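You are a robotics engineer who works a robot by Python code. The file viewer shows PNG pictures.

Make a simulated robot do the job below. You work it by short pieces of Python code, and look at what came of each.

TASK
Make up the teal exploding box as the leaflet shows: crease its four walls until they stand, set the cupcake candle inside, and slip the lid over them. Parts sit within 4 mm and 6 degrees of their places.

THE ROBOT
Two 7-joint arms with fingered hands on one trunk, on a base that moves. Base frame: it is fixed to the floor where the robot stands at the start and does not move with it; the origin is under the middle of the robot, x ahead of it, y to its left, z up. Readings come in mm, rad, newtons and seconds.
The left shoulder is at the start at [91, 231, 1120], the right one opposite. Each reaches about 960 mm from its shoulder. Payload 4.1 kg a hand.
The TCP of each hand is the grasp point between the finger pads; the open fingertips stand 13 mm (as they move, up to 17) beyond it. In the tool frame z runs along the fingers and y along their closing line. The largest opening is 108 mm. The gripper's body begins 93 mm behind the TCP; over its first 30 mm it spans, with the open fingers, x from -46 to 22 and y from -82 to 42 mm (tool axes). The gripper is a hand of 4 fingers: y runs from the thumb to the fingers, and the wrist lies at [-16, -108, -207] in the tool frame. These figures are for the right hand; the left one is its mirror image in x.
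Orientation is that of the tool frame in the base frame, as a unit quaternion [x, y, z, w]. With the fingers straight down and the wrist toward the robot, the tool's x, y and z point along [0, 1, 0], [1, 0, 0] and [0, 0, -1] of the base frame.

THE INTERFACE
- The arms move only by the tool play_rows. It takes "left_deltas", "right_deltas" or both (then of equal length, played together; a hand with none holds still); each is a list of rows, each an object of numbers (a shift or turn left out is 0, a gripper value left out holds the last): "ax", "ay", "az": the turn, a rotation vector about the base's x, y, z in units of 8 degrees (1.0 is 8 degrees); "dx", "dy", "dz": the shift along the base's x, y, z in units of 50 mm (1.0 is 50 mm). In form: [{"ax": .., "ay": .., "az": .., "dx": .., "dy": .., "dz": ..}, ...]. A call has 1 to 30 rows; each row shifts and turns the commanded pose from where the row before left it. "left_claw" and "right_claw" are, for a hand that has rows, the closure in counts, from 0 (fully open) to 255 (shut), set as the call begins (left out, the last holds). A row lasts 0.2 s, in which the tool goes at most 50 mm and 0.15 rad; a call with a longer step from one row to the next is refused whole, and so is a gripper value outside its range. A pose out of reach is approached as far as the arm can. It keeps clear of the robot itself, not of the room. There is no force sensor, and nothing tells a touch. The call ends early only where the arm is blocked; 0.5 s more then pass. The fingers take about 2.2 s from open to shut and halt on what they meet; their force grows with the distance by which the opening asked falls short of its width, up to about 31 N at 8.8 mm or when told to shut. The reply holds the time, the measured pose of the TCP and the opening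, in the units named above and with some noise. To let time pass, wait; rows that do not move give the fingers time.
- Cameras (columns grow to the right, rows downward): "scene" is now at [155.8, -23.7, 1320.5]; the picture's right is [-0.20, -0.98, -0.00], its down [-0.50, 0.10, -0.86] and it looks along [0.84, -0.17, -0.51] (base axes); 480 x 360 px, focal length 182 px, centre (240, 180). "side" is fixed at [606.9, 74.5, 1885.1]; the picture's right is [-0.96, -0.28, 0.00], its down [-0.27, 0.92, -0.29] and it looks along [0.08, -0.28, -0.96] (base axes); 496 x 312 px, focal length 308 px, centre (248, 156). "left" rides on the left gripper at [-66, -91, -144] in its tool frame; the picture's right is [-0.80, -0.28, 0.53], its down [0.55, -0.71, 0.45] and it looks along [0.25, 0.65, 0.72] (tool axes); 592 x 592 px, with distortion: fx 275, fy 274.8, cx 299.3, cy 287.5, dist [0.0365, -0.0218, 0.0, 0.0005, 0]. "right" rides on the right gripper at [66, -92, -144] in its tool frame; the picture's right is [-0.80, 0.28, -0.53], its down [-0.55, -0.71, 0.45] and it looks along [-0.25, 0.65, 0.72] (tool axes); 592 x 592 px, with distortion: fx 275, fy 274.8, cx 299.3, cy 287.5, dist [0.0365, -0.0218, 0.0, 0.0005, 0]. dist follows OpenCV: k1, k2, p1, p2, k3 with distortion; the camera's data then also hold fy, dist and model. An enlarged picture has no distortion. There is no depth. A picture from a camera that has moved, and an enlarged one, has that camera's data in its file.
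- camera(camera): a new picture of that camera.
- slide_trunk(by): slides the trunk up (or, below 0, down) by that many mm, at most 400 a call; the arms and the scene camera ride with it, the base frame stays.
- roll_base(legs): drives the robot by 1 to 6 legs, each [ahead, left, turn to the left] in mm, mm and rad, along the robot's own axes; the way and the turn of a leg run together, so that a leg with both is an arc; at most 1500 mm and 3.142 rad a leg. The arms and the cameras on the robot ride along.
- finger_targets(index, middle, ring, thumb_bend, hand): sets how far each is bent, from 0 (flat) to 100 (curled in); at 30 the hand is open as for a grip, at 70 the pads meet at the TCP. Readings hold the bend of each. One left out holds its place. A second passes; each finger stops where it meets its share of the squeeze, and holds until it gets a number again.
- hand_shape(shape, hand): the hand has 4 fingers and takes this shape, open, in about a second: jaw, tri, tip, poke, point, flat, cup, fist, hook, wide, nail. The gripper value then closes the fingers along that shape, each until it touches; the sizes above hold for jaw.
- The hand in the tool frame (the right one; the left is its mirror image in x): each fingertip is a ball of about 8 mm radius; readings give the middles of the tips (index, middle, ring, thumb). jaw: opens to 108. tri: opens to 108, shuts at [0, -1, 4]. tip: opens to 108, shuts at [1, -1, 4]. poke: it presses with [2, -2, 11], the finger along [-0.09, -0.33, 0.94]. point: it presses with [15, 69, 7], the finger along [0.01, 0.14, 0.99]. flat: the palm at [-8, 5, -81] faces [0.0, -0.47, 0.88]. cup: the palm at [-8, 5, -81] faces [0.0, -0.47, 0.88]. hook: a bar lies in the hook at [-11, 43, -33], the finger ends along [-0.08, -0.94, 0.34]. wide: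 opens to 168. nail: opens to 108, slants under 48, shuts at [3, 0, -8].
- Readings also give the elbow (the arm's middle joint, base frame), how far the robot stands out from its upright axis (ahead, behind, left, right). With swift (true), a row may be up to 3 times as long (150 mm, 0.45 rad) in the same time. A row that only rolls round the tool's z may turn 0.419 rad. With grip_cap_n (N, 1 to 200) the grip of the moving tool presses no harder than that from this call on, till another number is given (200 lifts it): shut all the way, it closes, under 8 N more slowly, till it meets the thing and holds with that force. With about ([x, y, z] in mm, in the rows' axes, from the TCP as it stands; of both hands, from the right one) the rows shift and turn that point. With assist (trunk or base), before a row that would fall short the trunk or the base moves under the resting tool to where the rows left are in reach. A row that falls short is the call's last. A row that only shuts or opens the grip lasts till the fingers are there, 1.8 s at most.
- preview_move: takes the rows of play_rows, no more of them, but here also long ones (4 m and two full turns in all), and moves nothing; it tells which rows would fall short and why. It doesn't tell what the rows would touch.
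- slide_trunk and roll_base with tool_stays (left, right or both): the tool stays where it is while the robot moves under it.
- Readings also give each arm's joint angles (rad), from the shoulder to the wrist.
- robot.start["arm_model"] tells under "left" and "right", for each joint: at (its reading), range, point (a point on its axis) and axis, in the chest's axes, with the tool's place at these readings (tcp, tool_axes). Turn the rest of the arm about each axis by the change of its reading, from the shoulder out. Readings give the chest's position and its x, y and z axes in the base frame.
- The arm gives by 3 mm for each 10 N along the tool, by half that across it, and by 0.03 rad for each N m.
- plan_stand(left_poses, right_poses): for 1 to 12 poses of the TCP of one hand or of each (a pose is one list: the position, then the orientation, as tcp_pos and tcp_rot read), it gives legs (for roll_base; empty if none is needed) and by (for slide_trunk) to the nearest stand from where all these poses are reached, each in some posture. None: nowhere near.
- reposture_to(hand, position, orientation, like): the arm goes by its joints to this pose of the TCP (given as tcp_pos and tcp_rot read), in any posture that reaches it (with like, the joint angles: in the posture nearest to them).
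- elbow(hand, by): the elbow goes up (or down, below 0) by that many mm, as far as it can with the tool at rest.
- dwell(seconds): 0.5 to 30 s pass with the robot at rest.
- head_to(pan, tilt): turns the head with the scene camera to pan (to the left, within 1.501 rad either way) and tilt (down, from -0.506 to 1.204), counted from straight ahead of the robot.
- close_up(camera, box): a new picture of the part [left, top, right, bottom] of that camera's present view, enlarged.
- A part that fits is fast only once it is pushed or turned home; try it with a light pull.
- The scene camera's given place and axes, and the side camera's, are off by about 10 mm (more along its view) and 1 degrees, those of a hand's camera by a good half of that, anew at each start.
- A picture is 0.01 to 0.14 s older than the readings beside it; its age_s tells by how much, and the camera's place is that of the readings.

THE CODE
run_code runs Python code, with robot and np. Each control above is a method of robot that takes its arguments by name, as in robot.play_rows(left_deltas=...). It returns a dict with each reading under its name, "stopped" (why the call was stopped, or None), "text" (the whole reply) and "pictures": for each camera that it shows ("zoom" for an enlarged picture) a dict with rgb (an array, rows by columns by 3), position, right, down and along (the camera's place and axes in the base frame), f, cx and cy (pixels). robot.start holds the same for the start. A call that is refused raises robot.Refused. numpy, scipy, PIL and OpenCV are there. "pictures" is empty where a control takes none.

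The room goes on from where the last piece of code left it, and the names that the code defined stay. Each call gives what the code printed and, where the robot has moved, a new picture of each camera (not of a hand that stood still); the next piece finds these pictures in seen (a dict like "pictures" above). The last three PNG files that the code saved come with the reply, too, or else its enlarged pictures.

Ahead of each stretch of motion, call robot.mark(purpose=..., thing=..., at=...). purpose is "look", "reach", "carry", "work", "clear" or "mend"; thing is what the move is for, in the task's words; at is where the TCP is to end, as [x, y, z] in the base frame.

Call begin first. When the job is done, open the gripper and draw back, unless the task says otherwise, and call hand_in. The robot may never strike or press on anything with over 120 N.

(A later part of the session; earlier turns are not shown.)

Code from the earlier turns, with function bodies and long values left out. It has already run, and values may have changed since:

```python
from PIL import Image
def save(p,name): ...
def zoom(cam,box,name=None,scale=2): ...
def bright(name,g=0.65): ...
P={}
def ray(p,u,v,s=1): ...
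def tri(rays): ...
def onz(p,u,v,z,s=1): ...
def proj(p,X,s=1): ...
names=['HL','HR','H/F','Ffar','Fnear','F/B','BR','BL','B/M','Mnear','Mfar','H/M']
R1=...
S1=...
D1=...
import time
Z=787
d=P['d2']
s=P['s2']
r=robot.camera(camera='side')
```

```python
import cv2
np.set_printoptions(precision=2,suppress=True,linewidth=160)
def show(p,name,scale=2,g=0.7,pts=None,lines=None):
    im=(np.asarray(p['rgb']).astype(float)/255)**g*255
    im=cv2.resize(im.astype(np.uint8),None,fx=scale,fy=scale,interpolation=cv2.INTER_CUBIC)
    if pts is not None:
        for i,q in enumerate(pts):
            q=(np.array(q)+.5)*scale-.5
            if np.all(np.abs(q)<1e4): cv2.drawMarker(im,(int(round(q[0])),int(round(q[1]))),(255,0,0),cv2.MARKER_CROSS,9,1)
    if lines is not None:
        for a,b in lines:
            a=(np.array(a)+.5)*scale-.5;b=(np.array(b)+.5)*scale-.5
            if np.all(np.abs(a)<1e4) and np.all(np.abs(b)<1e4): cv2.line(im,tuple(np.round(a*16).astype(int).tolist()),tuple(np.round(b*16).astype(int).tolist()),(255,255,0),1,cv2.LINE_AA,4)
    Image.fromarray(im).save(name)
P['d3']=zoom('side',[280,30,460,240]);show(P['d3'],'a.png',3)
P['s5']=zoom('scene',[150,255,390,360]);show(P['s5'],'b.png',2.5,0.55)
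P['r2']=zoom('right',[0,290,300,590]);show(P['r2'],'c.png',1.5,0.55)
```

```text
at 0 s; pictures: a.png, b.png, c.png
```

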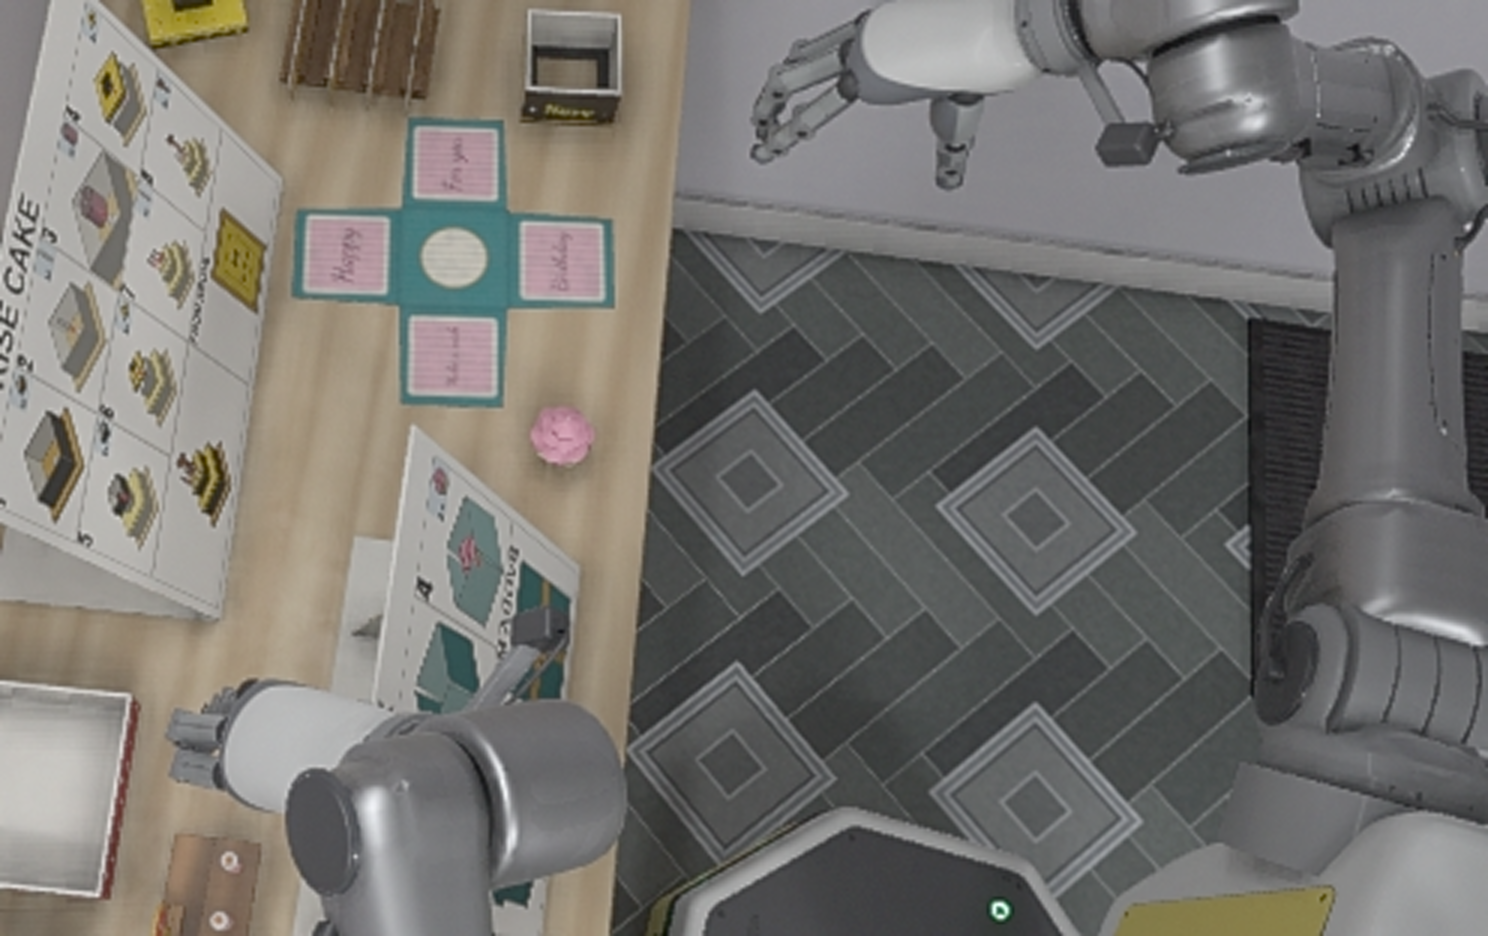

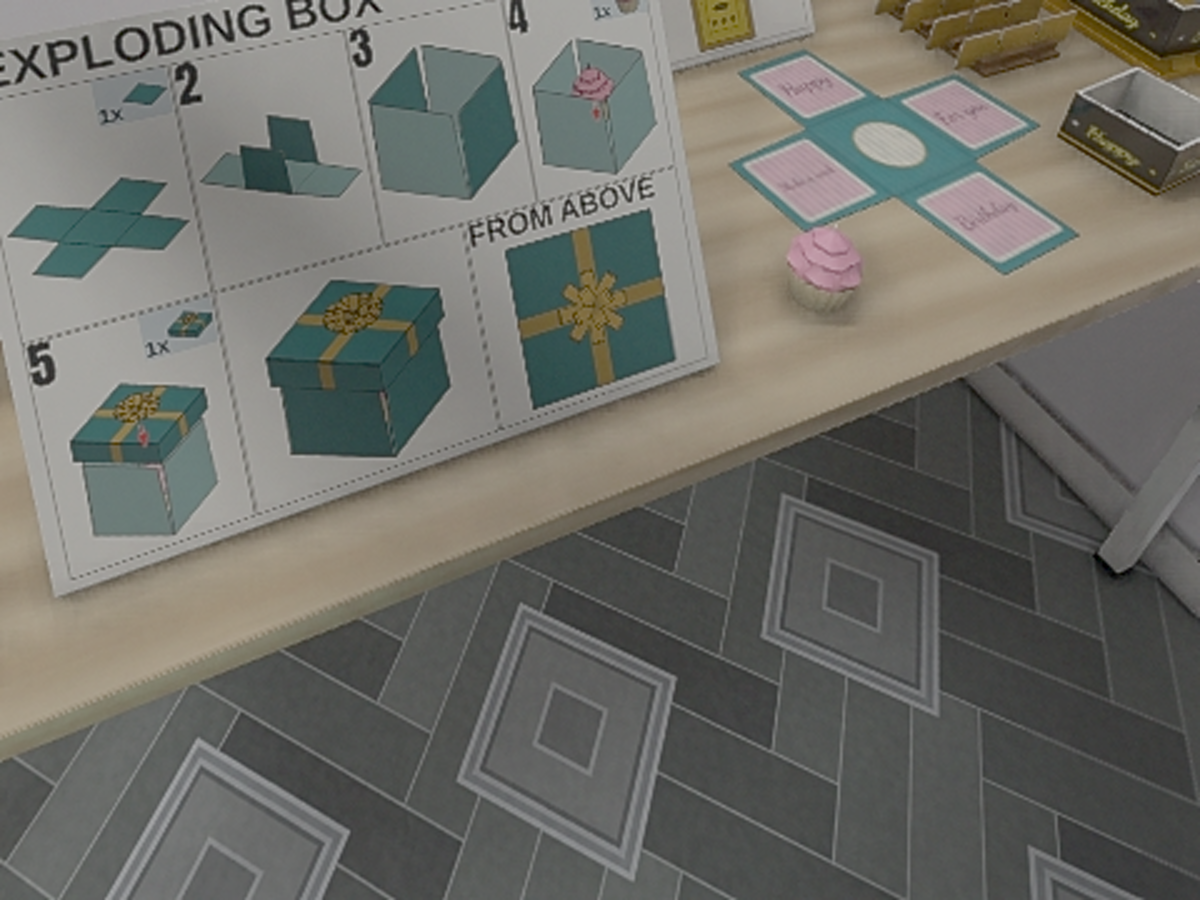

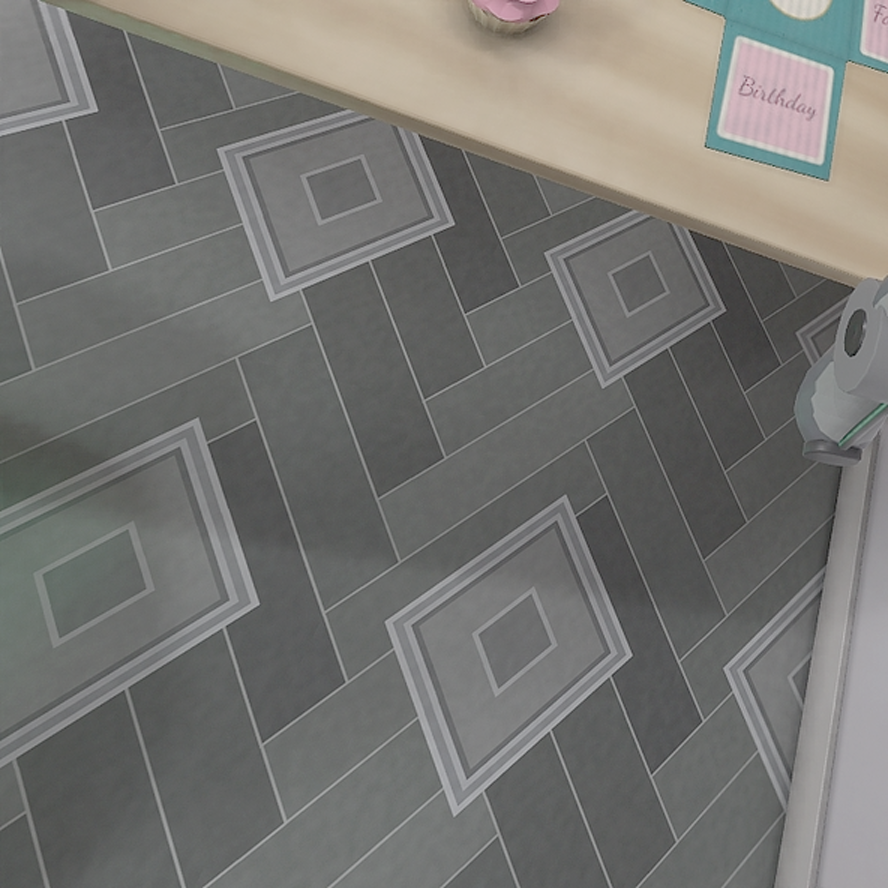

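```python
FL=[('d3',3,[(755,390),(652,470),(850,492),(743,575),(1036,427),(936,510),(1138,533),(1036,615),(737,661),(626,753),(836,778),(1035,703),(929,793),(1143,821),(761,313),(1037,348),(1226,546)]),
('s5',2.5,[(783,492),(939,552),(939,714),(761,636),(521,603),(677,678),(633,880),(458,779),(198,738),(350,831),(1029,846),(1005,521)]),
('r2',1.5,[(217,149),(455,224),(271,301),(545,253),(726,310),(603,388),(566,495),(385,623),(633,657),(455,816),(197,419),(259,604),(98,110),(724,668),(797,332)])]
for k,s,L in FL:
    print(k,[tuple(np.round(onz(P[k],*q,0,s)[:2]).astype(int).tolist()) for q in L])
```

```text
d3 [(309, -894), (429, -726), (143, -773), (268, -606), (-103, -951), (18, -781), (-268, -827), (-144, -663), (250, -480), (370, -310), (86, -356), (-161, -536), (-40, -371), (-326, -415), (326, -1022), (-86, -1080), (-393, -843)]
s5 [(841, -670), (717, -841), (546, -714), (669, -543), (772, -247), (647, -416), (478, -290), (603, -124), (706, 174), (582, 5), (416, -731), (736, -963)]
r2 [(592, -119), (639, -410), (470, -287), (658, -537), (705, -826), (536, -704), (409, -725), (240, -602), (286, -895), (118, -771), (343, -307), (222, -475), (574, 7), (307, -1020), (726, -954)]
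at 0 s; pictures: none, as the robot has not moved
```

```python
from scipy.optimize import least_squares
from scipy.spatial.transform import Rotation as Rot
CAM={'r':'right','l':'left','s':'scene','d':'side'}
CAMS=['right','left','scene','side']
CORR={c:np.zeros(6) for c in CAMS}
def un(q,s): return (np.array(q,float)+.5)/s-.5
def campose(p,c):
    R=np.array([p['right'],p['down'],p['along']],float).T
    U,_,Vt=np.linalg.svd(R);R=U@Vt
    return np.array(p['position'],float)+R@c[3:], R@Rot.from_rotvec(c[:3]).as_matrix()
def fix(k,corr=None):
    p=dict(P[k]); c=(corr or CORR)[CAM[k[0]]]
    o,R=campose(p,c)
    if k in VCORR:
        v=VCORR[k]; o=o+R@v[3:]; R=R@Rot.from_rotvec(v[:3]).as_matrix()
    p.update(position=o,right=R[:,0],down=R[:,1],along=R[:,2]); return p
VCORR={}
OBS=[]  # (pic key, uv, point name, sigma px)
def addobs(k,s,d,sig=0.7):
    for n,q in d.items(): OBS.append((k,un(q,s),n,sig))
addobs('r1',1.5,dict(zip(names,R1)));addobs('s1',2,dict(zip(names,S1)));addobs('d1',2,dict(zip(names,D1)))
LAT0=np.array([288,-750,0.148,420,146.])
def latpt(L,i,j,c):
    u=np.array([np.cos(L[2]),np.sin(L[2])]);v=np.array([-u[1],u[0]])
    q=L[:2]+L[3]*(i*u+j*v)+L[4]*[u,v,-u,-v][c]
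    return np.array([q[0],q[1],0])
def latid(X,L=LAT0):
    return min(((np.linalg.norm(latpt(L,i,j,c)-X),i,j,c) for i in range(-2,4) for j in range(-2,4) for c in range(4)))[1:]
for k,s,L in FL:
    for q in L: OBS.append((k,un(q,s),('lat',)+latid(onz(P[k],*q,0,s)),0.6))
def tool2base(pos,quat,v): return np.array(pos)+Rot.from_quat(quat).apply(v)
st=robot.start
KNOWN={}
KNOWN['Rthumb0']=(tool2base(st['right_tcp_pos'],st['right_tcp_rot'],[-7.5,-61,1.6]),1.5)
KNOWN['Rindex0']=(tool2base(st['right_tcp_pos'],st['right_tcp_rot'],[9,60.9,4]),1.5)
KNOWN['Lthumb0']=(tool2base(st['left_tcp_pos'],st['left_tcp_rot'],[7.5,-60.8,2]),1.5)
KNOWN['Lindex0']=(tool2base(st['left_tcp_pos'],st['left_tcp_rot'],[-9,60.9,3.8]),1.5)
KNOWN['Lring0']=(tool2base(st['left_tcp_pos'],st['left_tcp_rot'],[28,62,0]),1.5)
addobs('s3',2,dict(Rthumb0=(730,532),Rindex0=(92,254)),3)
addobs('s4',2,dict(Lthumb0=(405,678),Lring0=(305,457)),3)
addobs('d2',2,dict(Rthumb0=(901,277),Rindex0=(735,257)),1.5)
addobs('r1',1.5,dict(Rindex0=(739,346)),2)
addobs('r2',1.5,dict(Rthumb0=(838,412)),3)
addobs('l1',1.5,dict(Lindex0=(489,185),Lthumb0=(613,790)),3)
ONTABLE=set(names)
def BA(verbose=True):
    global LAT,ZT,PTS
    pn=sorted({n for _,_,n,_ in OBS if isinstance(n,str)})
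    X0=[]
    for n in pn:
        if n in KNOWN: X0.append(KNOWN[n][0])
        else:
            rs=[ray(fix(k),*uv) for k,uv,m,_ in OBS if m==n]
            X0.append(tri(rs)[0] if len(rs)>1 and n not in ONTABLE else rs[0][0]+rs[0][1]*(790-rs[0][0][2])/rs[0][1][2])
    keys=sorted({k for k,_,_,_ in OBS})
    grp={k:(k[0],)+tuple(np.round(P[k]['position'],1)) for k in keys}
    gl=sorted({g for g in grp.values() if g[0]!='d'})
    x0=np.concatenate([np.concatenate([CORR[c] for c in CAMS]),LAT0,[790],np.ravel(X0),np.zeros(6*len(gl))])
    ix={n:i for i,n in enumerate(pn)}
    no=30+3*len(pn)
    def res(x,detail=False):
        co={c:x[6*i:6*i+6] for i,c in enumerate(CAMS)};L=x[24:29];X=x[30:no].reshape(-1,3);V=x[no:].reshape(-1,6)
        cp={}
        for k in keys:
            o,R=campose(P[k],co[CAM[k[0]]])
            if k[0]!='d':
                v=V[gl.index(grp[k])];o=o+R@v[3:];R=R@Rot.from_rotvec(v[:3]).as_matrix()
            cp[k]=(o,R)
        r=[]
        for k,uv,n,sg in OBS:
            Q=X[ix[n]] if isinstance(n,str) else latpt(L,*n[1:])
            o,R=cp[k];q=R.T@(Q-o);p=P[k]
            r+=[(q[0]/q[2]*p['f']+p['cx']-0.5-uv[0])/sg,(q[1]/q[2]*p['f']+p['cy']-0.5-uv[1])/sg]
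        if detail: return np.array(r).reshape(-1,2)
        for c in CAMS:
            f=0.55 if c in('left','right') else 1
            r+=list(co[c][:3]/(0.012*f))+list(co[c][3:]/(np.array([7,7,12])*f))
        r+=list((V[:,:3]/0.0015).ravel())+list((V[:,3:]/0.6).ravel())
        for n in pn:
            if n in KNOWN: r+=list((X[ix[n]]-KNOWN[n][0])/KNOWN[n][1])
            if n in ONTABLE: r.append((X[ix[n],2]-x[29])/0.3)
        if ZTOUCH is not None: r.append((x[29]-ZTOUCH)/0.7)
        return np.array(r)
    sol=least_squares(res,x0,x_scale='jac',loss='soft_l1',f_scale=2)
    x=sol.x
    for i,c in enumerate(CAMS): CORR[c]=x[6*i:6*i+6].copy()
    V=x[no:].reshape(-1,6)
    for k in keys:
        if k[0]!='d': VCORR[k]=V[gl.index(grp[k])].copy()
    LAT=x[24:29];ZT=x[29];PTS={n:x[30+3*i:33+3*i] for i,n in enumerate(pn)}
    cov=np.linalg.pinv(sol.jac.T@sol.jac)
    if verbose:
        for c in CAMS: print(c,np.degrees(CORR[c][:3]),CORR[c][3:])
        print('lat',LAT,'ZT',ZT,'+-',cov[29,29]**.5)
        d=res(x,True)
        for k in keys: print(k,'rms',round(float(np.sqrt(np.mean([d[i]**2 for i,o in enumerate(OBS) if o[0]==k]))),2),end='; ')
        print([ (o[0],o[2],d[i].round(1).tolist()) for i,o in enumerate(OBS) if np.abs(d[i]).max()>3])
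ZTOUCH=None
# pixel centre convention: cx is in edge-based coordinates
def ray(p,u,v,s=1):
    u=(u+0.5)/s; v=(v+0.5)/s
    d=np.array(p['along'])+np.array(p['right'])*(u-p['cx'])/p['f']+np.array(p['down'])*(v-p['cy'])/p['f']
    return np.array(p['position'],float),d/np.linalg.norm(d)
def proj(p,X,s=1):
    X=np.array(X,float)-np.array(p['position'])
    z=X@np.array(p['along'])
    return np.stack([((X@np.array(p['right']))/z*p['f']+p['cx'])*s-.5,((X@np.array(p['down']))/z*p['f']+p['cy'])*s-.5],-1)
BA()
for n in names: print(n,PTS[n])
```

```text
right [ 0.04 -0.07  0.37] [-2.6   5.8   3.33]
left [ 0.02 -0.09  0.03] [-3.41 -0.49  1.58]
scene [-1.08 -0.08  0.24] [ 2.02 -6.07 18.79]
side [-0.52  0.61 -0.61] [-0.64 -0.48 -4.29]
lat [ 261.88 -741.69    0.15  420.27  146.25] ZT 780.9799075198149 +- 1.3749548641943004
d1 rms 0.53; d2 rms 0.34; d3 rms 0.71; l1 rms 0.06; r1 rms 0.73; r2 rms 0.55; s1 rms 0.88; s3 rms 0.75; s4 rms 0.31; s5 rms 0.64; []
HL [ 833.73 -455.69  780.91]
HR [ 856.92 -541.83  780.99]
H/F [ 766.16 -571.11  780.98]
Ffar [ 786.93 -663.57  781.08]
Fnear [ 700.74 -687.06  780.97]
F/B [ 671.33 -596.72  781.06]
BR [ 578.44 -616.83  780.93]
BL [ 555.59 -530.62  781.05]
B/M [ 646.09 -500.96  781.01]
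Mnear [ 626.47 -408.05  780.91]
Mfar [ 712.25 -385.5   780.97]
H/M [ 742.11 -475.95  780.92]
at 0 s; pictures: none, as the robot has not moved
```

```python
P['r3']=zoom('right',[125,250,205,330]);show(P['r3'],'a.png',1.5,0.6)
P['s6']=zoom('scene',[292,215,340,251]);show(P['s6'],'b.png',2,0.6)
P['d4']=zoom('side',[130,232,210,284]);show(P['d4'],'c.png',2.5,0.8)
```

```text
at 0 s; pictures: a.png, b.png, c.png
```

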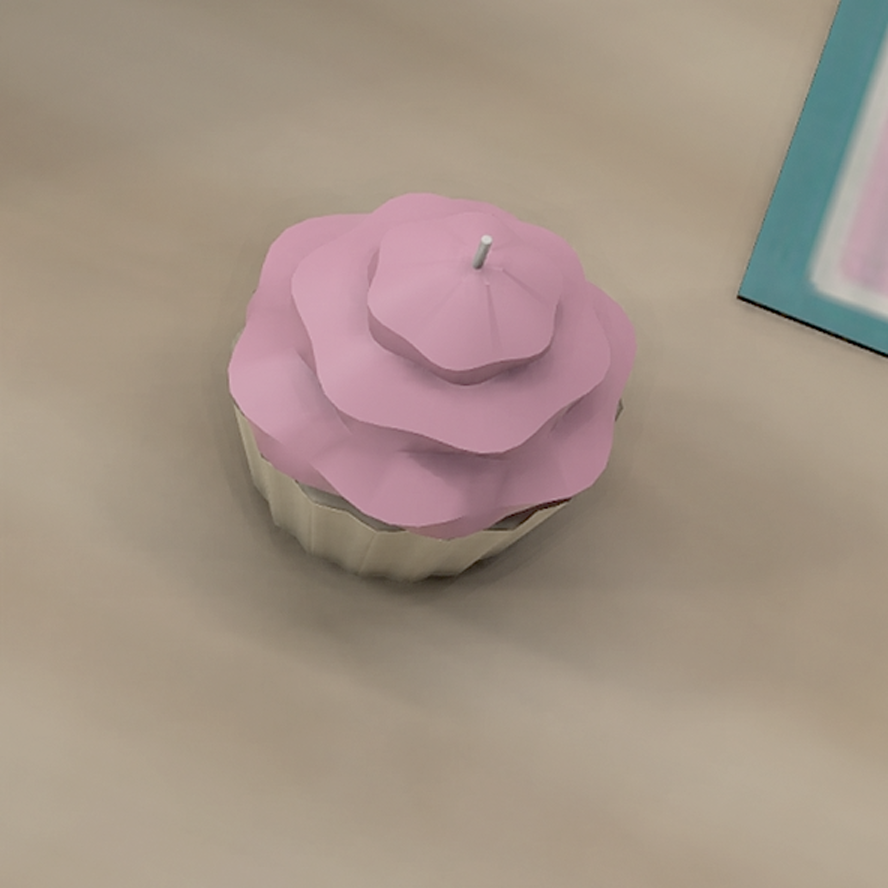

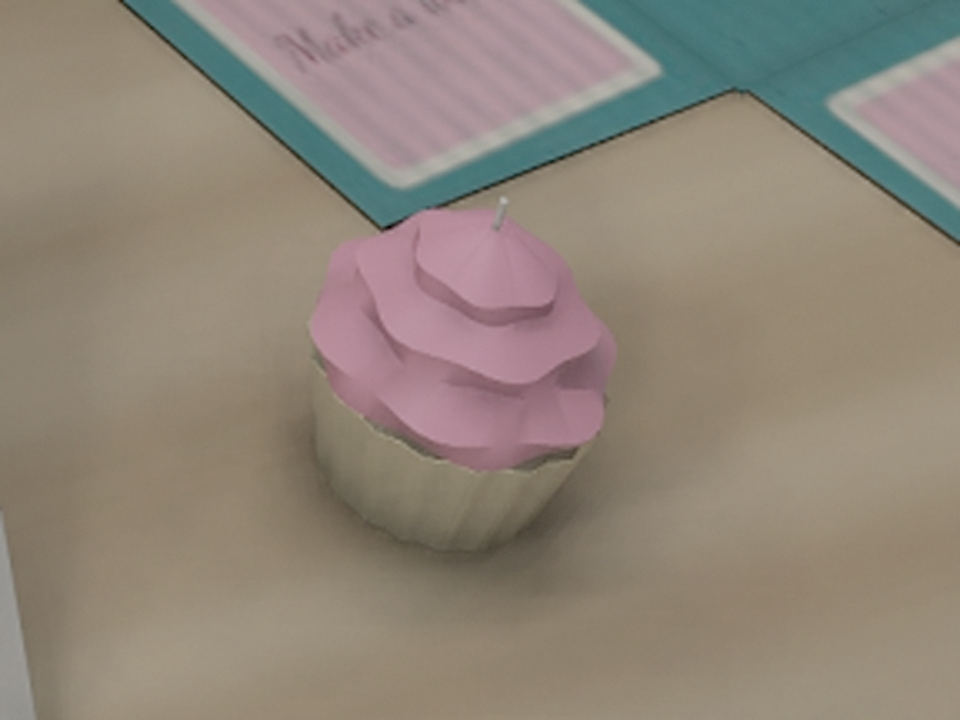

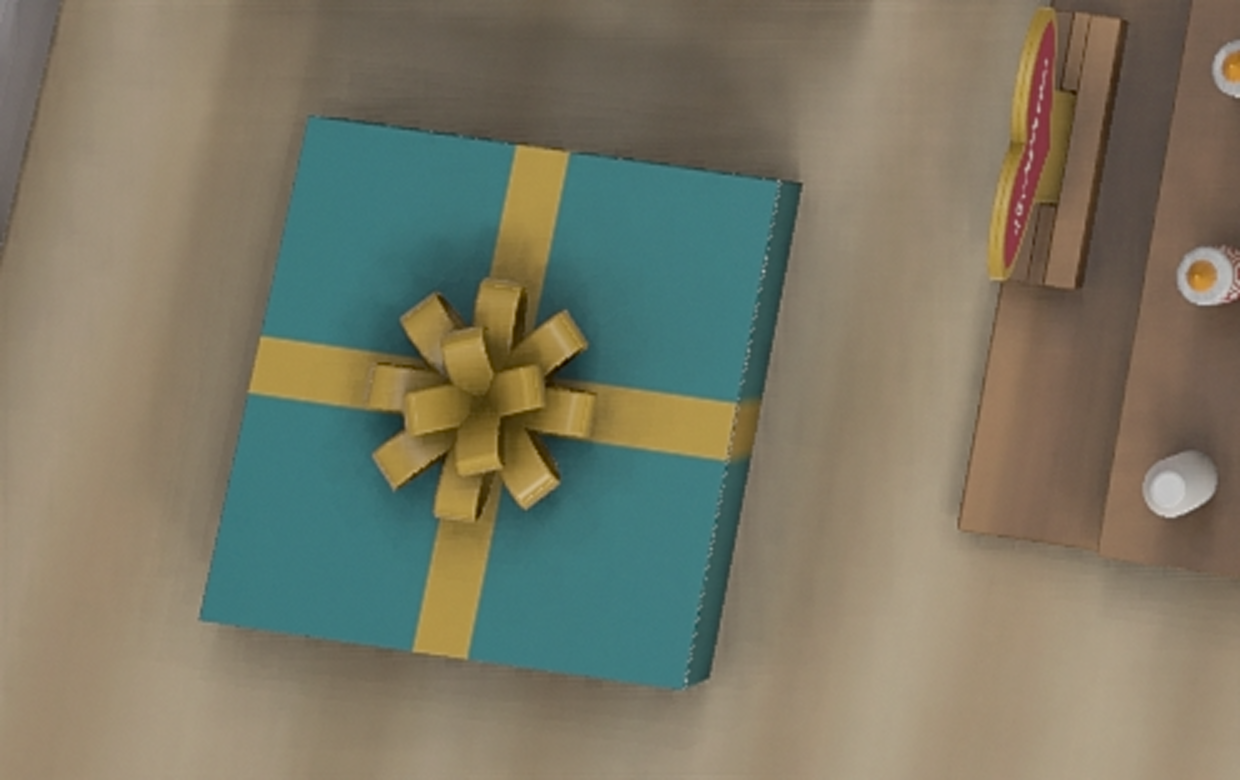

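```python
P['r4']=zoom('right',[130,270,350,430]);show(P['r4'],'a.png',1.5,0.6)
P['s7']=zoom('scene',[325,185,425,260]);show(P['s7'],'b.png',2.5,0.6)
P['d5']=zoom('side',[245,25,345,140]);show(P['d5'],'c.png',3,0.8)
```

```text
at 0 s; pictures: a.png, b.png, c.png
```

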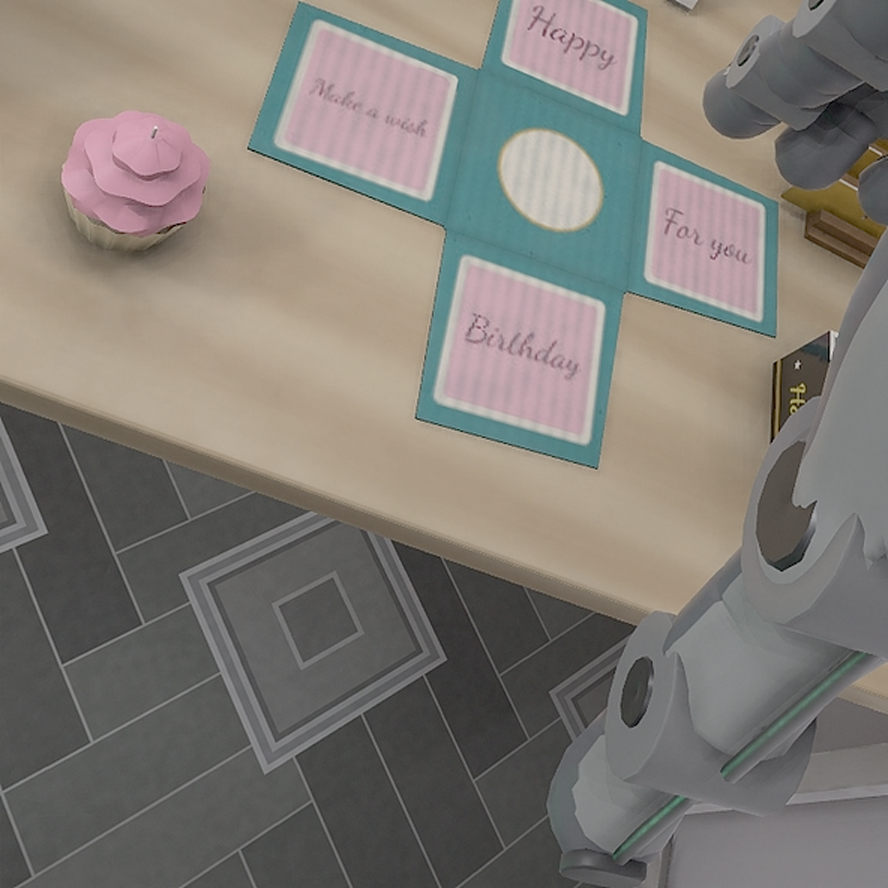

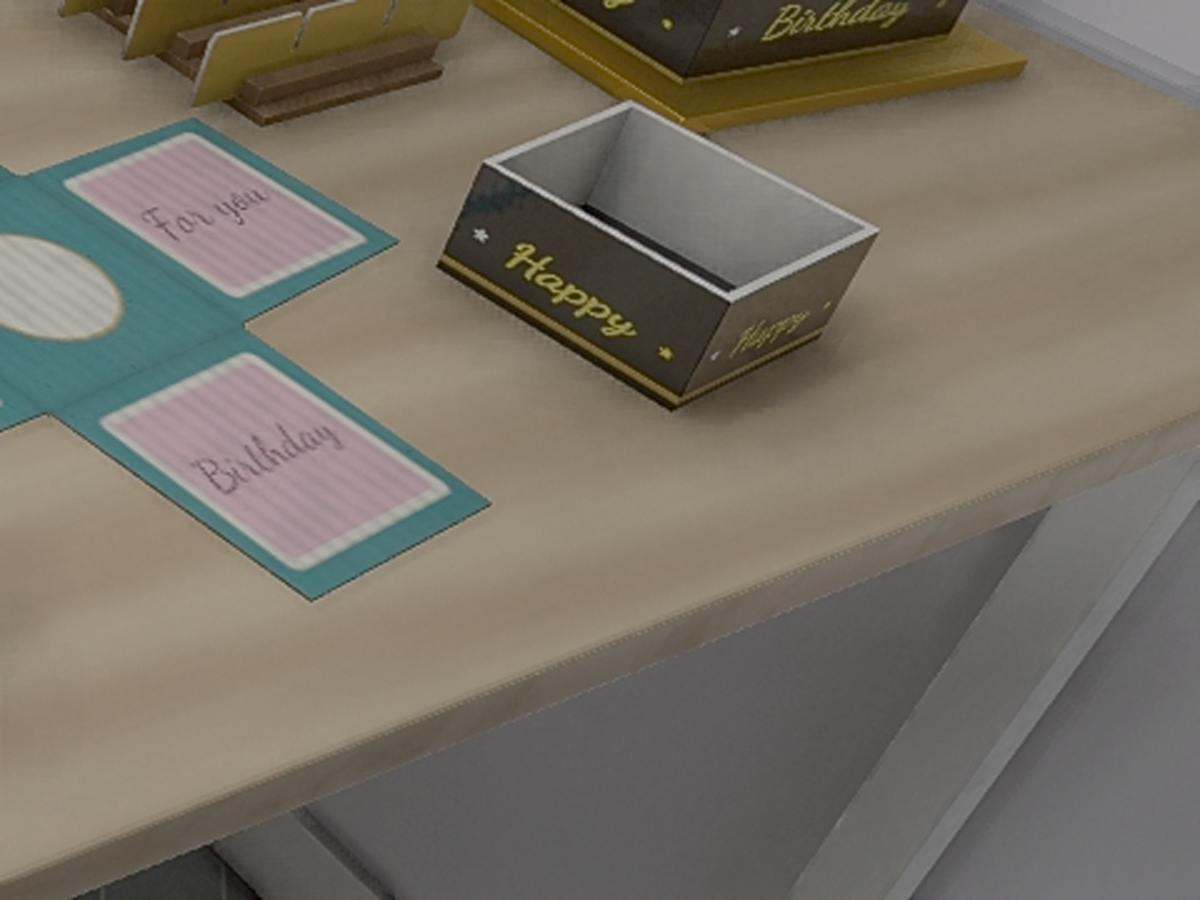

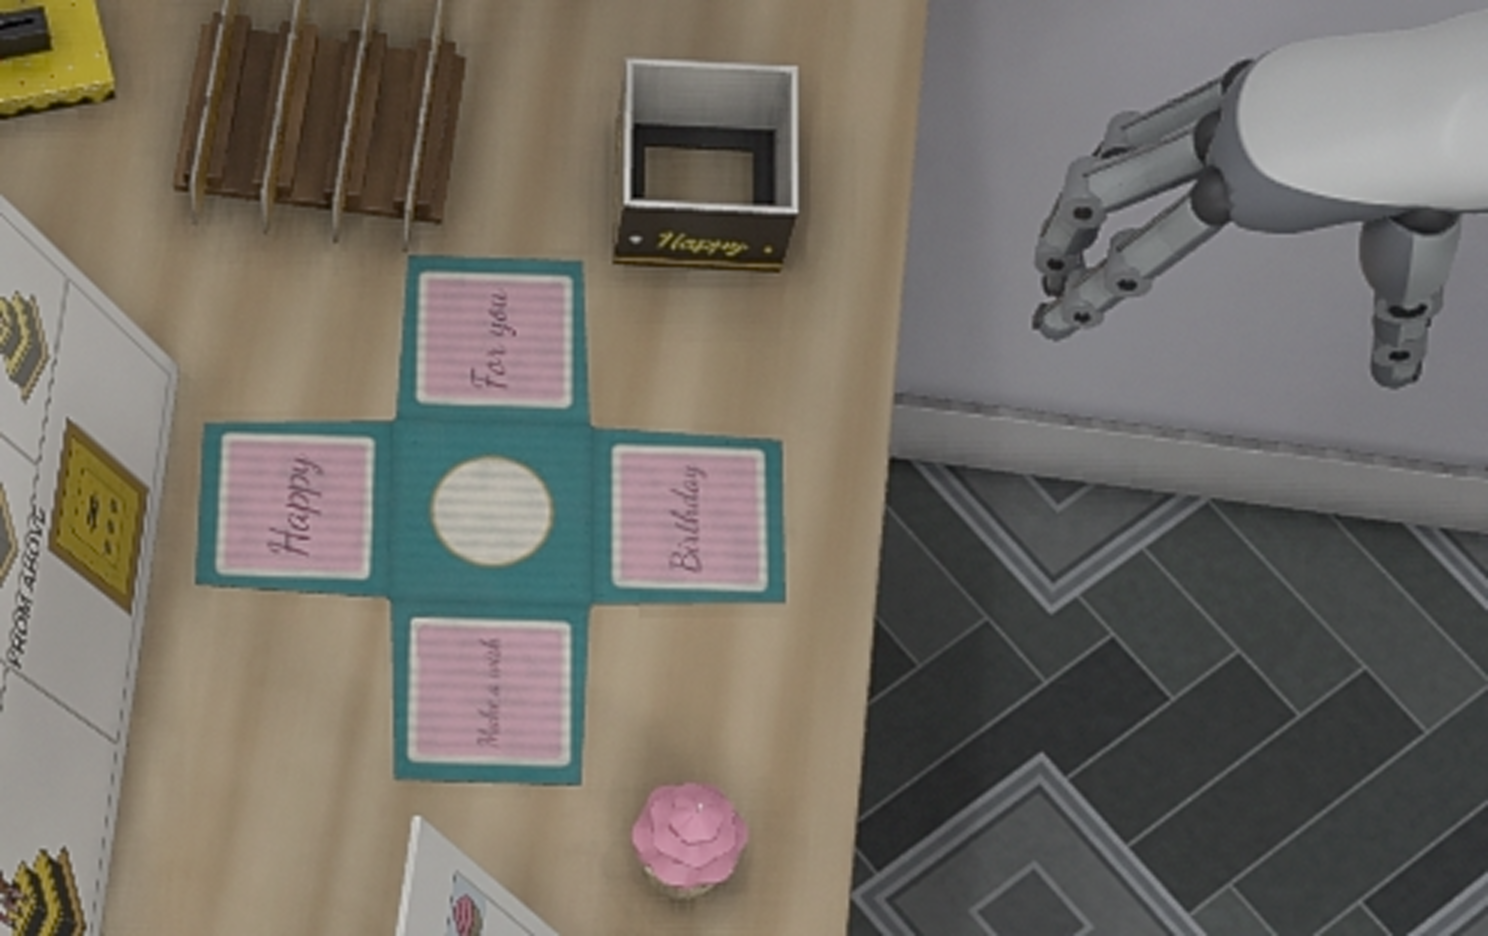

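```python
addobs('r3',1.5,dict(wick=(486,240),wickb=(478,266)),2);addobs('s6',2,dict(wick=(504,200),wickb=(496,229)),2);addobs('d5',3,dict(wick=(701,801)),1)
addobs('s7',2.5,dict(bbA=(437,266),bbB=(675,410),bbAt=(484,163),bbBt=(732,300),bbCt=(879,231),bbDt=(629,100)),1)
addobs('d5',3,dict(bbA=(613,263),bbB=(780,272),bbAt=(623,204),bbBt=(798,212),bbCt=(798,66),bbDt=(626,59)),0.7)
addobs('d3',3,dict(leafTR=(413,425),leafBR=(579,568),cakeBR=(283,185)),0.7)
addobs('s5',2.5,dict(leafBR=(719,363)),0.7);addobs('s1',2,dict(cakeBR=(271,113)),1.5);addobs('r1',1.5,dict(cakeBR=(694,249)),1.5)
P['s0']=robot.start['pictures']['scene'];P['d0']=robot.start['pictures']['side']
addobs('s0',3,dict(leafTR=(836,497),leafTL=(417,569),leafBL=(484,895),cakeTL=(679,419),cakeTR=(907,388)),0.7)
addobs('d0',3,dict(cakeTR=(526,66),cakeTL=(455,428)),0.7)
OBS[:]=[o for o in OBS if o[2] not in('leafTL','leafBL')]
BA()
ed=[onz(fix('d5'),*q,ZT-1,3) for q in [(928,2),(890,455),(846,933)]]+[onz(fix('d0'),*q,ZT-1,3) for q in [(878,933),(958,5)]]
ed=np.array(ed);print(ed)
TH=LAT[2]
RT=Rot.from_euler('z',TH).as_matrix()
C0=np.mean([PTS[n] for n in names],0)
xe=np.mean((ed-C0)@RT[:,0]);print('edge x',(ed-C0)@RT[:,0])
OT=C0+RT[:,0]*xe;OT[2]=780.0
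def B2T(X): return (np.array(X,float)-OT)@RT
def T2B(X): return np.array(X,float)@RT.T+OT
print('OT',OT,TH)
for n in PTS: print(n,B2T(PTS[n]))
print('edge r',[B2T(onz(fix('r4'),*q,ZT-1,1.5)) for q in [(0,381),(660,604)]],'edge s',[B2T(onz(fix('s7'),*q,ZT-1,2.5)) for q in [(0,878),(1199,417)]])
print('leafBL',B2T(onz(fix('s0'),484,895,780,3)))
for z in (800,805,810): print(z,[B2T(onz(fix('d4'),*q,z,2.5)) for q in [(310,116),(781,180),(684,688),(201,620)]])
print([B2T(onz(fix('d4'),*q,780,2.5)) for q in [(803,184),(711,678)]])
print('robot',B2T([0,0,0]),'wall',B2T(onz(fix('d5'),890,457,0,3)),B2T(onz(fix('d5'),1487,532,0,3)))
```

```text
right [ 0.04 -0.09  0.37] [-2.55  5.88  3.66]
left [ 0.02 -0.09  0.03] [-3.41 -0.49  1.61]
scene [-1.08 -0.1   0.24] [ 2.17 -6.12 18.71]
side [-0.52  0.6  -0.59] [-0.48 -0.28 -4.29]
lat [ 262.   -741.38    0.15  420.19  146.22] ZT 780.961070941847 +- 1.3614107415854637
d0 rms 0.31; d1 rms 0.54; d2 rms 0.3; d3 rms 0.76; d5 rms 0.46; l1 rms 0.06; r1 rms 0.79; r2 rms 0.55; r3 rms 0.11; s0 rms 0.44; s1 rms 0.86; s3 rms 0.75; s4 rms 0.31; s5 rms 0.62; s6 rms 0.14; s7 rms 0.2; []
[[  566.69  -894.59   779.96]
 [  524.62  -625.03   779.96]
 [  487.    -372.11   779.96]
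 [  395.24   222.05   779.96]
 [  586.61 -1018.29   779.96]]
edge x [-192.37 -193.11 -191.98 -192.64 -191.43]
OT [ 516.27 -565.2   780.  ] 0.15211592352680467
B/M [138.04  43.9    0.99]
BL [44.12 28.3   1.03]
BR [ 53.64 -60.32   0.92]
F/B [148.46 -54.52   1.05]
Ffar [ 252.58 -138.08    1.06]
Fnear [ 163.84 -148.21    0.95]
H/F [246.06 -43.59   0.96]
H/M [236.72  54.07   0.9 ]
HL [330.34  60.23   0.88]
HR [340.2  -28.41   0.96]
Lindex0 [295.77 488.09 299.75]
Lring0 [302.82 525.15 304.22]
Lthumb0 [177.74 523.1  301.65]
Mfar [220.93 147.96   0.94]
Mnear [132.74 138.68   0.89]
Rindex0 [ -6.63  64.07 309.07]
Rthumb0 [-129.13   66.54  311.49]
bbA [ 148.33 -149.93    0.24]
bbAt [ 148.59 -151.09   47.95]
bbB [  62.66 -157.44    0.93]
bbBt [  62.91 -157.34   50.3 ]
bbCt [  70.69 -242.39   49.2 ]
bbDt [ 156.2  -234.17   49.61]
cakeBR [356.3  -53.93   5.07]
cakeTL [488.91 369.78 268.66]
cakeTR [507.31 -47.66 265.94]
leafBR [ 52.25 275.12   4.39]
leafTR [202.86 272.89 260.75]
wick [ 81.18 170.06  68.48]
wickb [ 81.36 169.91  61.19]
edge r [array([ -0.37, 177.09,  -0.04]), array([   4.97, -104.82,   -0.04])] edge s [array([  0.59, 188.61,  -0.04]), array([  -2.7 , -322.92,   -0.04])]
leafBL [ 59.63 695.55   0.  ]
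800 [array([508.64, 639.29,  20.  ]), array([400.32, 638.45,  20.  ]), array([400.16, 746.71,  20.  ]), array([508.09, 747.34,  20.  ])]
805 [array([507.16, 639.2 ,  25.  ]), array([399.34, 638.37,  25.  ]), array([399.18, 746.13,  25.  ]), array([506.61, 746.75,  25.  ])]
810 [array([505.69, 639.11,  30.  ]), array([398.36, 638.28,  30.  ]), array([398.2 , 745.55,  30.  ]), array([505.14, 746.17,  30.  ])]
[array([399.06, 638.98,   0.  ]), array([398.53, 746.18,   0.  ])]
robot [-424.66  636.91 -780.  ] wall [-132.91 -536.61 -780.  ] [-639.36 -538.24 -780.  ]
at 0 s; pictures: none, as the robot has not moved
```

```python
AM=robot.start['arm_model']
def rotv(a,t):
    a=a/np.linalg.norm(a);K=np.array([[0,-a[2],a[1]],[a[2],0,-a[0]],[-a[1],a[0],0]]);return np.eye(3)+np.sin(t)*K+(1-np.cos(t))*K@K
ARM={h:dict(at=np.array(AM[h]['at']),rng=np.array(AM[h]['range']),pt=np.array(AM[h]['point']),ax=np.array(AM[h]['axis']),tcp=np.array(AM[h]['tcp']),R=Rot.from_matrix(np.array(AM[h]['tool_axes']).T).as_matrix()) for h in AM}
def fk(h,q):
    A=ARM[h];R=np.eye(3);t=np.zeros(3);pts=[];axs=[]
    for i in range(7):
        pts.append(R@A['pt'][i]+t);axs.append(R@A['ax'][i])
        Ri=rotv(A['ax'][i],q[i]-A['at'][i]);ti=A['pt'][i]-Ri@A['pt'][i]
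        t=R@ti+t;R=R@Ri
    return R@A['tcp']+t,R@A['R'],np.array(pts),np.array(axs)
def jac(p,pts,axs): return np.vstack([np.cross(axs,p-pts).T/300,axs.T])
def ik(h,p,R,q0,it=60,center=0.0):
    A=ARM[h];q=np.array(q0,float);lo,hi=A['rng'].T
    for k in range(it):
        P_,R_,pts,axs=fk(h,q)
        e=np.concatenate([(p-P_)/300,Rot.from_matrix(R@R_.T).as_rotvec()])
        if np.linalg.norm(e)<1e-4 and (center==0 or k>10): break
        J=jac(P_,pts,axs);W=np.ones(7)
        for _ in range(3):
            Jw=J*W;Jp=Jw.T@np.linalg.inv(Jw@Jw.T+1e-3*np.eye(6));dq=W*(Jp@e)
            if center and k<it-10:
                g=-center*((q-(lo+hi)/2)/((hi-lo)/2))**3;dq+=W*((np.eye(7)-Jp@Jw)@g)
            bad=((q<=lo+0.031)&(dq<0))|((q>=hi-0.031)&(dq>0))
            if not (bad&(W>0)).any(): break
            W[bad]=0
        dq*=min(1,0.4/max(1e-9,np.abs(dq).max()));q=np.clip(q+dq,lo+0.03,hi-0.03)
    P_,R_,_,_=fk(h,q)
    return q,np.linalg.norm(p-P_)+300*np.linalg.norm(Rot.from_matrix(R@R_.T).as_rotvec())
for h in ARM:
    p,R,pts,axs=fk(h,ARM[h]['at']);print(h,[round(float(np.linalg.norm(pts[i+1]-pts[i]))) for i in range(6)],np.linalg.norm(pts[3]-pts[1]),np.linalg.norm(pts[5]-pts[3]))
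    print((pts[5:]-p)@R,axs[5:]@R)
# tool orientation in table frame: yaw = direction the fingers/tool y point to, tilt = extra pitch-down from 'tool z down'
R0=np.array([[0,1,0],[1,0,0],[0,0,-1.]]).T
def ori(yaw,tilt=0,roll=0):
    return Rot.from_euler('z',yaw,degrees=True).as_matrix()@Rot.from_euler('y',tilt,degrees=True).as_matrix()@Rot.from_euler('x',roll,degrees=True).as_matrix()@R0
print(ori(0,25)@np.array([0,.88,.47]))
print(robot.start['text'][:200])
r=robot.preview_move(left_deltas=[dict(dx=-1.0)]);print(r)
```

```text
left [74, 115, 270, 110, 234, 55] 384.1902783777851 331.9600126521265
[[  16.22 -108.28 -207.  ]
 [  16.16  -75.14 -163.  ]] [[ 0.44  0.72 -0.54]
 [-0.   -0.6  -0.8 ]]
right [74, 115, 270, 110, 234, 55] 384.23957370369857 343.9463039487414
[[ -16.24 -108.33 -206.96]
 [ -16.18  -75.18 -163.07]] [[-0.84  0.43 -0.33]
 [-0.    0.6   0.8 ]]
[ 0.6  0.  -0.8]
clock: 0.0
left_tcp_pos: [673.8, -28.8, 1083.8]
left_tcp_rot: [0.707, 0.707, -0.001, -0.001]
left_opening: 107.3
left_shape: jaw
left_bend: [30.0, 30.0, 30.0, 30.0]
left_fingertips: [[-8.8, 60.7, 3.4]
{'stopped': None, 'text': 'every row is in reach\nleft fingertips at the last pose, as now bent (base frame): [[684.0, -36.0, 1081.0], [685.0, -17.0, 1081.0], [685.0, 1.0, 1085.0], [562.0, -20.0, 1083.0]]', 'every row is in reach': '', 'left fingertips at the last pose, as now bent (base frame)': [[684.0, -36.0, 1081.0], [685.0, -17.0, 1081.0], [685.0, 1.0, 1085.0], [562.0, -20.0, 1083.0]], 'pictures': {}}
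at 0 s; pictures: scene, side
```

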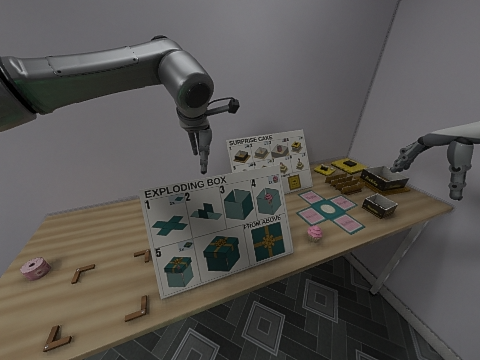

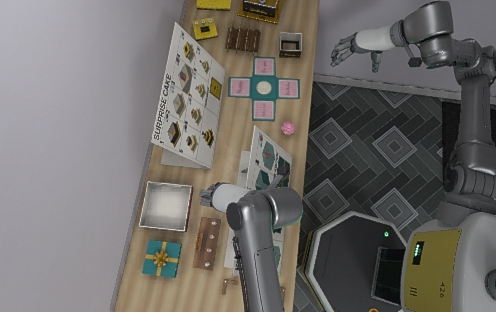

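```python
CH0=np.array([6.1,-2.5,1092.1-780])
def chest(stand):
    X,Y,hd,dz=stand;R=Rot.from_euler('z',hd,degrees=True).as_matrix()
    return np.array([X,Y,dz])+R@CH0,R
def solve(h,stand,pT,RTt,q0,center=0.3):
    c,R=chest(stand);q,e=ik(h,R.T@(np.array(pT)-c),R.T@RTt,q0,center=center)
    pts=fk(h,q)[2]@R.T+c
    return q,e,pts
def tcp_for(tip,R,off): return np.array(tip,float)-R@np.array(off,float)
def interp(pa,Ra,pb,Rb,n):
    rv=Rot.from_matrix(Rb@Ra.T).as_rotvec()
    return [(pa+(pb-pa)*(i+1)/n,Rot.from_rotvec(rv*(i+1)/n).as_matrix()@Ra) for i in range(n)]
def sim(h,stand,keys,q0):
    c,R=chest(stand);p,Rr,_,_=fk(h,q0);p=R@p+c;Rr=R@Rr;q=q0
    for name,pb,Rb in keys:
        em=0
        for pi,Ri in interp(p,Rr,pb,Rb,6):
            q,e,pts=solve(h,stand,pi,Ri,q,0.1);em=max(em,e)
        p,Rr=pb,Rb
        print('  ',h,name,'err %.1f'%em,q,'elbow',pts[3].round(),'wrist',pts[5].round())
    return q
for stand in [(-540,180,-25,0),(-540,180,-25,100),(-500,150,-15,50)]:
    print(stand)
    for yaw,tilt,off in [(-90,35,[10,80,-2]),(-60,35,[10,80,-2])]:
        R=ori(yaw,tilt)
        sim('left',stand,[('above',tcp_for([205,0,120],R,off),R),('press',tcp_for([205,0,9],R,off),R),('edge',tcp_for([25,0,9],R,off),R)],ARM['left']['at'])
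    R=ori(0,-13);off=[-10,114,-21]
    sim('right',stand,[(n,tcp_for(t,R,off),R) for n,t in [('pre',[-100,140,60]),('M0',[-12,150,-10]),('M1',[0,50,70]),('F0',[-12,-150,-10]),('F1',[0,-50,70])]],ARM['right']['at'])
```

```text
(-540, 180, -25, 0)
   left above err 435.2 [ 1.25  1.19 -1.    1.35 -1.64  1.55 -2.97] elbow [ -5. 507. 346.] wrist [183. 238. 390.]
   left press err 499.7 [ 1.87  1.21 -1.89  1.47 -1.72  1.11 -2.97] elbow [-25. 471. 487.] wrist [144. 200. 397.]
   left edge err 472.9 [ 1.48  1.02 -1.45  1.69 -1.63  1.34 -2.97] elbow [ 18. 426. 376.] wrist [ 43. 102. 310.]
   left above err 154.0 [ 1.38  0.88 -1.04  1.08 -1.64  1.67 -2.97] elbow [ 26. 386. 340.] wrist [202. 110. 391.]
   left press err 165.5 [ 1.25  0.82 -1.04  1.1  -1.79  1.53 -2.97] elbow [ 24. 382. 288.] wrist [194.  97. 295.]
   left edge err 103.3 [ 1.51  0.84 -1.52  1.63 -1.5   1.3  -2.67] elbow [ 26. 357. 363.] wrist [ 12.  35. 285.]
   right pre err 365.2 [-1.12  2.54  0.62  2.48 -0.75 -0.46  2.81] elbow [-484. -384.  494.] wrist [-367. -163.  272.]
   right M0 err 416.3 [-1.12  2.54  0.62  2.48 -0.58 -0.5   2.65] elbow [-484. -384.  494.] wrist [-355. -165.  276.]
   right M1 err 393.2 [-1.12  2.54  0.76  2.48 -0.09 -0.54  2.25] elbow [-482. -382.  497.] wrist [-315. -159.  305.]
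   right F0 err 247.1 [-1.12  2.54  0.46  2.29 -0.45 -0.51  2.48] elbow [-487. -386.  491.] wrist [-325. -236.  239.]
   right F1 err 181.4 [-1.12  2.54  0.7   2.47 -0.06 -0.62  2.19] elbow [-483. -383.  495.] wrist [-315. -172.  292.]
(-540, 180, -25, 100)
   left above err 309.6 [ 1.72  0.99 -1.79  1.45 -1.73  1.06 -2.97] elbow [ 10. 398. 540.] wrist [118. 108. 422.]
   left press err 509.4 [ 1.84  1.04 -2.04  1.38 -1.78  0.89 -2.97] elbow [ -4. 415. 572.] wrist [161. 168. 423.]
   left edge err 483.5 [ 1.59  0.93 -1.81  1.61 -1.67  1.05 -2.97] elbow [ 21. 388. 494.] wrist [ 56. 100. 334.]
   left above err 166.2 [ 1.29  0.86 -1.12  1.08 -1.71  1.51 -2.97] elbow [ 25. 390. 405.] wrist [203. 110. 404.]
   left press err 182.3 [ 1.26  0.81 -1.33  1.03 -1.72  1.29 -2.97] elbow [ 24. 377. 381.] wrist [201. 106. 308.]
   left edge err 130.4 [ 1.39  0.75 -1.61  1.55 -1.6   1.16 -2.67] elbow [ 27. 342. 409.] wrist [ 12.  35. 285.]
   right pre err 414.0 [-1.12  2.54  0.5   2.48 -0.81 -0.46  2.8 ] elbow [-486. -386.  591.] wrist [-383. -177.  353.]
   right M0 err 475.6 [-1.12  2.54  0.51  2.48 -0.68 -0.51  2.69] elbow [-486. -386.  592.] wrist [-374. -178.  356.]
   right M1 err 452.3 [-1.12  2.54  0.56  2.48 -0.46 -0.56  2.51] elbow [-485. -385.  592.] wrist [-355. -176.  365.]
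   right F0 err 334.5 [-1.12  2.54  0.35  2.13 -0.68 -0.28  2.68] elbow [-490. -388.  589.] wrist [-330. -289.  313.]
   right F1 err 293.8 [-1.12  2.54  0.48  2.34 -0.43 -0.39  2.45] elbow [-487. -386.  591.] wrist [-330. -222.  344.]
(-500, 150, -15, 50)
   left above err 471.8 [ 1.67  1.09 -1.49  1.41 -1.69  1.3  -2.97] elbow [-10. 498. 488.] wrist [172. 221. 466.]
   left press err 556.3 [ 1.84  1.01 -1.87  1.44 -1.75  1.04 -2.97] elbow [ -9. 459. 527.] wrist [164. 199. 415.]
   left edge err 490.9 [ 1.67  0.77 -1.76  1.66 -1.6   1.11 -2.97] elbow [ 27. 385. 456.] wrist [ 44.  86. 312.]
   left above err 158.8 [ 1.39  0.71 -1.09  1.09 -1.69  1.6  -2.97] elbow [ 33. 389. 370.] wrist [210. 109. 399.]
   left press err 161.8 [ 1.29  0.63 -1.14  1.1  -1.83  1.46 -2.97] elbow [ 30. 376. 320.] wrist [192.  87. 301.]
   left edge err 95.6 [ 1.52  0.63 -1.6   1.62 -1.55  1.21 -2.65] elbow [ 35. 348. 392.] wrist [ 12.  35. 285.]
   right pre err 396.5 [-1.12  2.54  0.45  2.48 -0.84 -0.51  2.93] elbow [-350. -399.  541.] wrist [-290. -182.  295.]
   right M0 err 431.6 [-1.12  2.54  0.46  2.48 -0.66 -0.56  2.78] elbow [-350. -399.  541.] wrist [-278. -180.  299.]
   right M1 err 407.7 [-1.12  2.54  0.55  2.48 -0.28 -0.59  2.46] elbow [-348. -397.  542.] wrist [-245. -172.  315.]
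   right F0 err 256.8 [-1.12  2.54  0.23  2.36 -0.57 -0.67  2.63] elbow [-355. -403.  538.] wrist [-276. -242.  255.]
   right F1 err 187.0 [-1.12  2.54  0.45  2.48 -0.3  -0.7   2.44] elbow [-350. -399.  541.] wrist [-256. -187.  297.]
at 0 s; pictures: none, as the robot has not moved
```

```python
rng=np.random.default_rng(0)
def margin(h,q):
    lo,hi=ARM[h]['rng'].T;return float(np.min(np.minimum(q-lo,hi-q)))
def allsol(h,stand,p,R,n=40):
    lo,hi=ARM[h]['rng'].T;S=[]
    for i in range(n):
        q,e,pts=solve(h,stand,p,R,rng.uniform(lo,hi),0.4)
        if e<1 and not any(np.abs(q-s[0]).max()<0.5 for s in S): S.append((q,margin(h,q),pts))
    return sorted(S,key=lambda s:-s[1])
t=time.time()
stand=(-540,180,-25,0)
for yaw,tilt,off in [(-90,35,[10,80,-2]),(-45,35,[10,80,-2]),(0,35,[10,80,-2]),(90,55,[10,100,-12])]:
    R=ori(yaw,tilt);print('left',yaw,tilt)
    for q,m,pts in allsol('left',stand,tcp_for([25,0,9],R,off),R)[:4]: print('   ',q,round(m,2),'elbow',pts[3].round(),'wrist',pts[5].round())
for tip in [[-12,150,-10],[0,-50,70]]:
    R=ori(0,-13);off=[-10,114,-21];print('right',tip)
    for q,m,pts in allsol('right',stand,tcp_for(tip,R,off),R)[:4]: print('   ',q,round(m,2),'elbow',pts[3].round(),'wrist',pts[5].round())
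print(time.time()-t)
```

```text
left -90 35
    [ 1.44  0.87 -1.44  1.99  1.54 -1.35  0.28] 0.52 elbow [ 27. 375. 347.] wrist [ 31.  37. 285.]
    [ 1.72  0.82 -1.87  1.58 -1.26  1.07  2.97] 0.03 elbow [ 16. 337. 426.] wrist [ 31.  37. 285.]
    [ 1.08  0.68 -0.84  1.58 -1.88  1.78  2.97] 0.03 elbow [ 11. 361. 215.] wrist [ 31.  37. 285.]
left -45 35
    [ 1.53  0.82 -1.54  1.64 -1.5   1.29 -2.38] 0.62 elbow [ 26. 351. 368.] wrist [  3.  30. 285.]
    [ 1.46  0.85 -1.46  2.06  1.51 -1.35  1.15] 0.46 elbow [ 27. 367. 352.] wrist [  3.  30. 285.]
left 0 35
    [ 1.58  0.76 -1.59  1.62 -1.48  1.28 -1.55] 0.72 elbow [ 24. 323. 377.] wrist [-12.   6. 285.]
    [ 1.49  0.79 -1.47  2.03  1.51 -1.37  1.98] 0.48 elbow [ 27. 341. 354.] wrist [-12.   6. 285.]
left 90 55
    [ 1.45  0.85 -1.43  1.62 -1.49  1.08 -0.09] 0.89 elbow [ 27. 367. 347.] wrist [ 19.  40. 291.]
    [ 1.43  0.88 -1.43  2.04  1.43 -1.09 -2.8 ] 0.21 elbow [ 27. 380. 345.] wrist [ 19.  40. 291.]
    [ 2.24  0.49 -2.43  1.94  2.51 -0.22  2.89] 0.11 elbow [-86. 206. 571.] wrist [ 19.  40. 291.]
right [-12, 150, -10]
    [ 0.19 -0.07 -1.24  2.   -0.49 -1.52  0.77] 0.33 elbow [-477.  -49.  -58.] wrist [-270.  144.  121.]
    [ 1.83 -0.04 -1.89  1.99 -2.54  1.39 -0.81] 0.32 elbow [-171.  -56.  370.] wrist [-270.  144.  121.]
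    [ 2.39 -0.37 -2.42  2.16  0.38 -1.04 -2.95] 0.03 elbow [-238.  119.  459.] wrist [-270.  144.  121.]
    [ 0.17 -0.07 -0.88  2.16  2.83  1.53 -2.73] 0.03 elbow [-478.  -55.  -59.] wrist [-270.  144.  121.]
right [0, -50, 70]
    [ 1.38  0.79 -1.48  2.32 -2.65  1.31 -1.55] 0.2 elbow [-308. -367.  316.] wrist [-258.  -56.  201.]
    [ 0.69  0.62 -1.19  2.42  0.08 -1.55  1.16] 0.09 elbow [-412. -332.   78.] wrist [-258.  -56.  201.]
3.3851380348205566
at 0 s; pictures: none, as the robot has not moved
```

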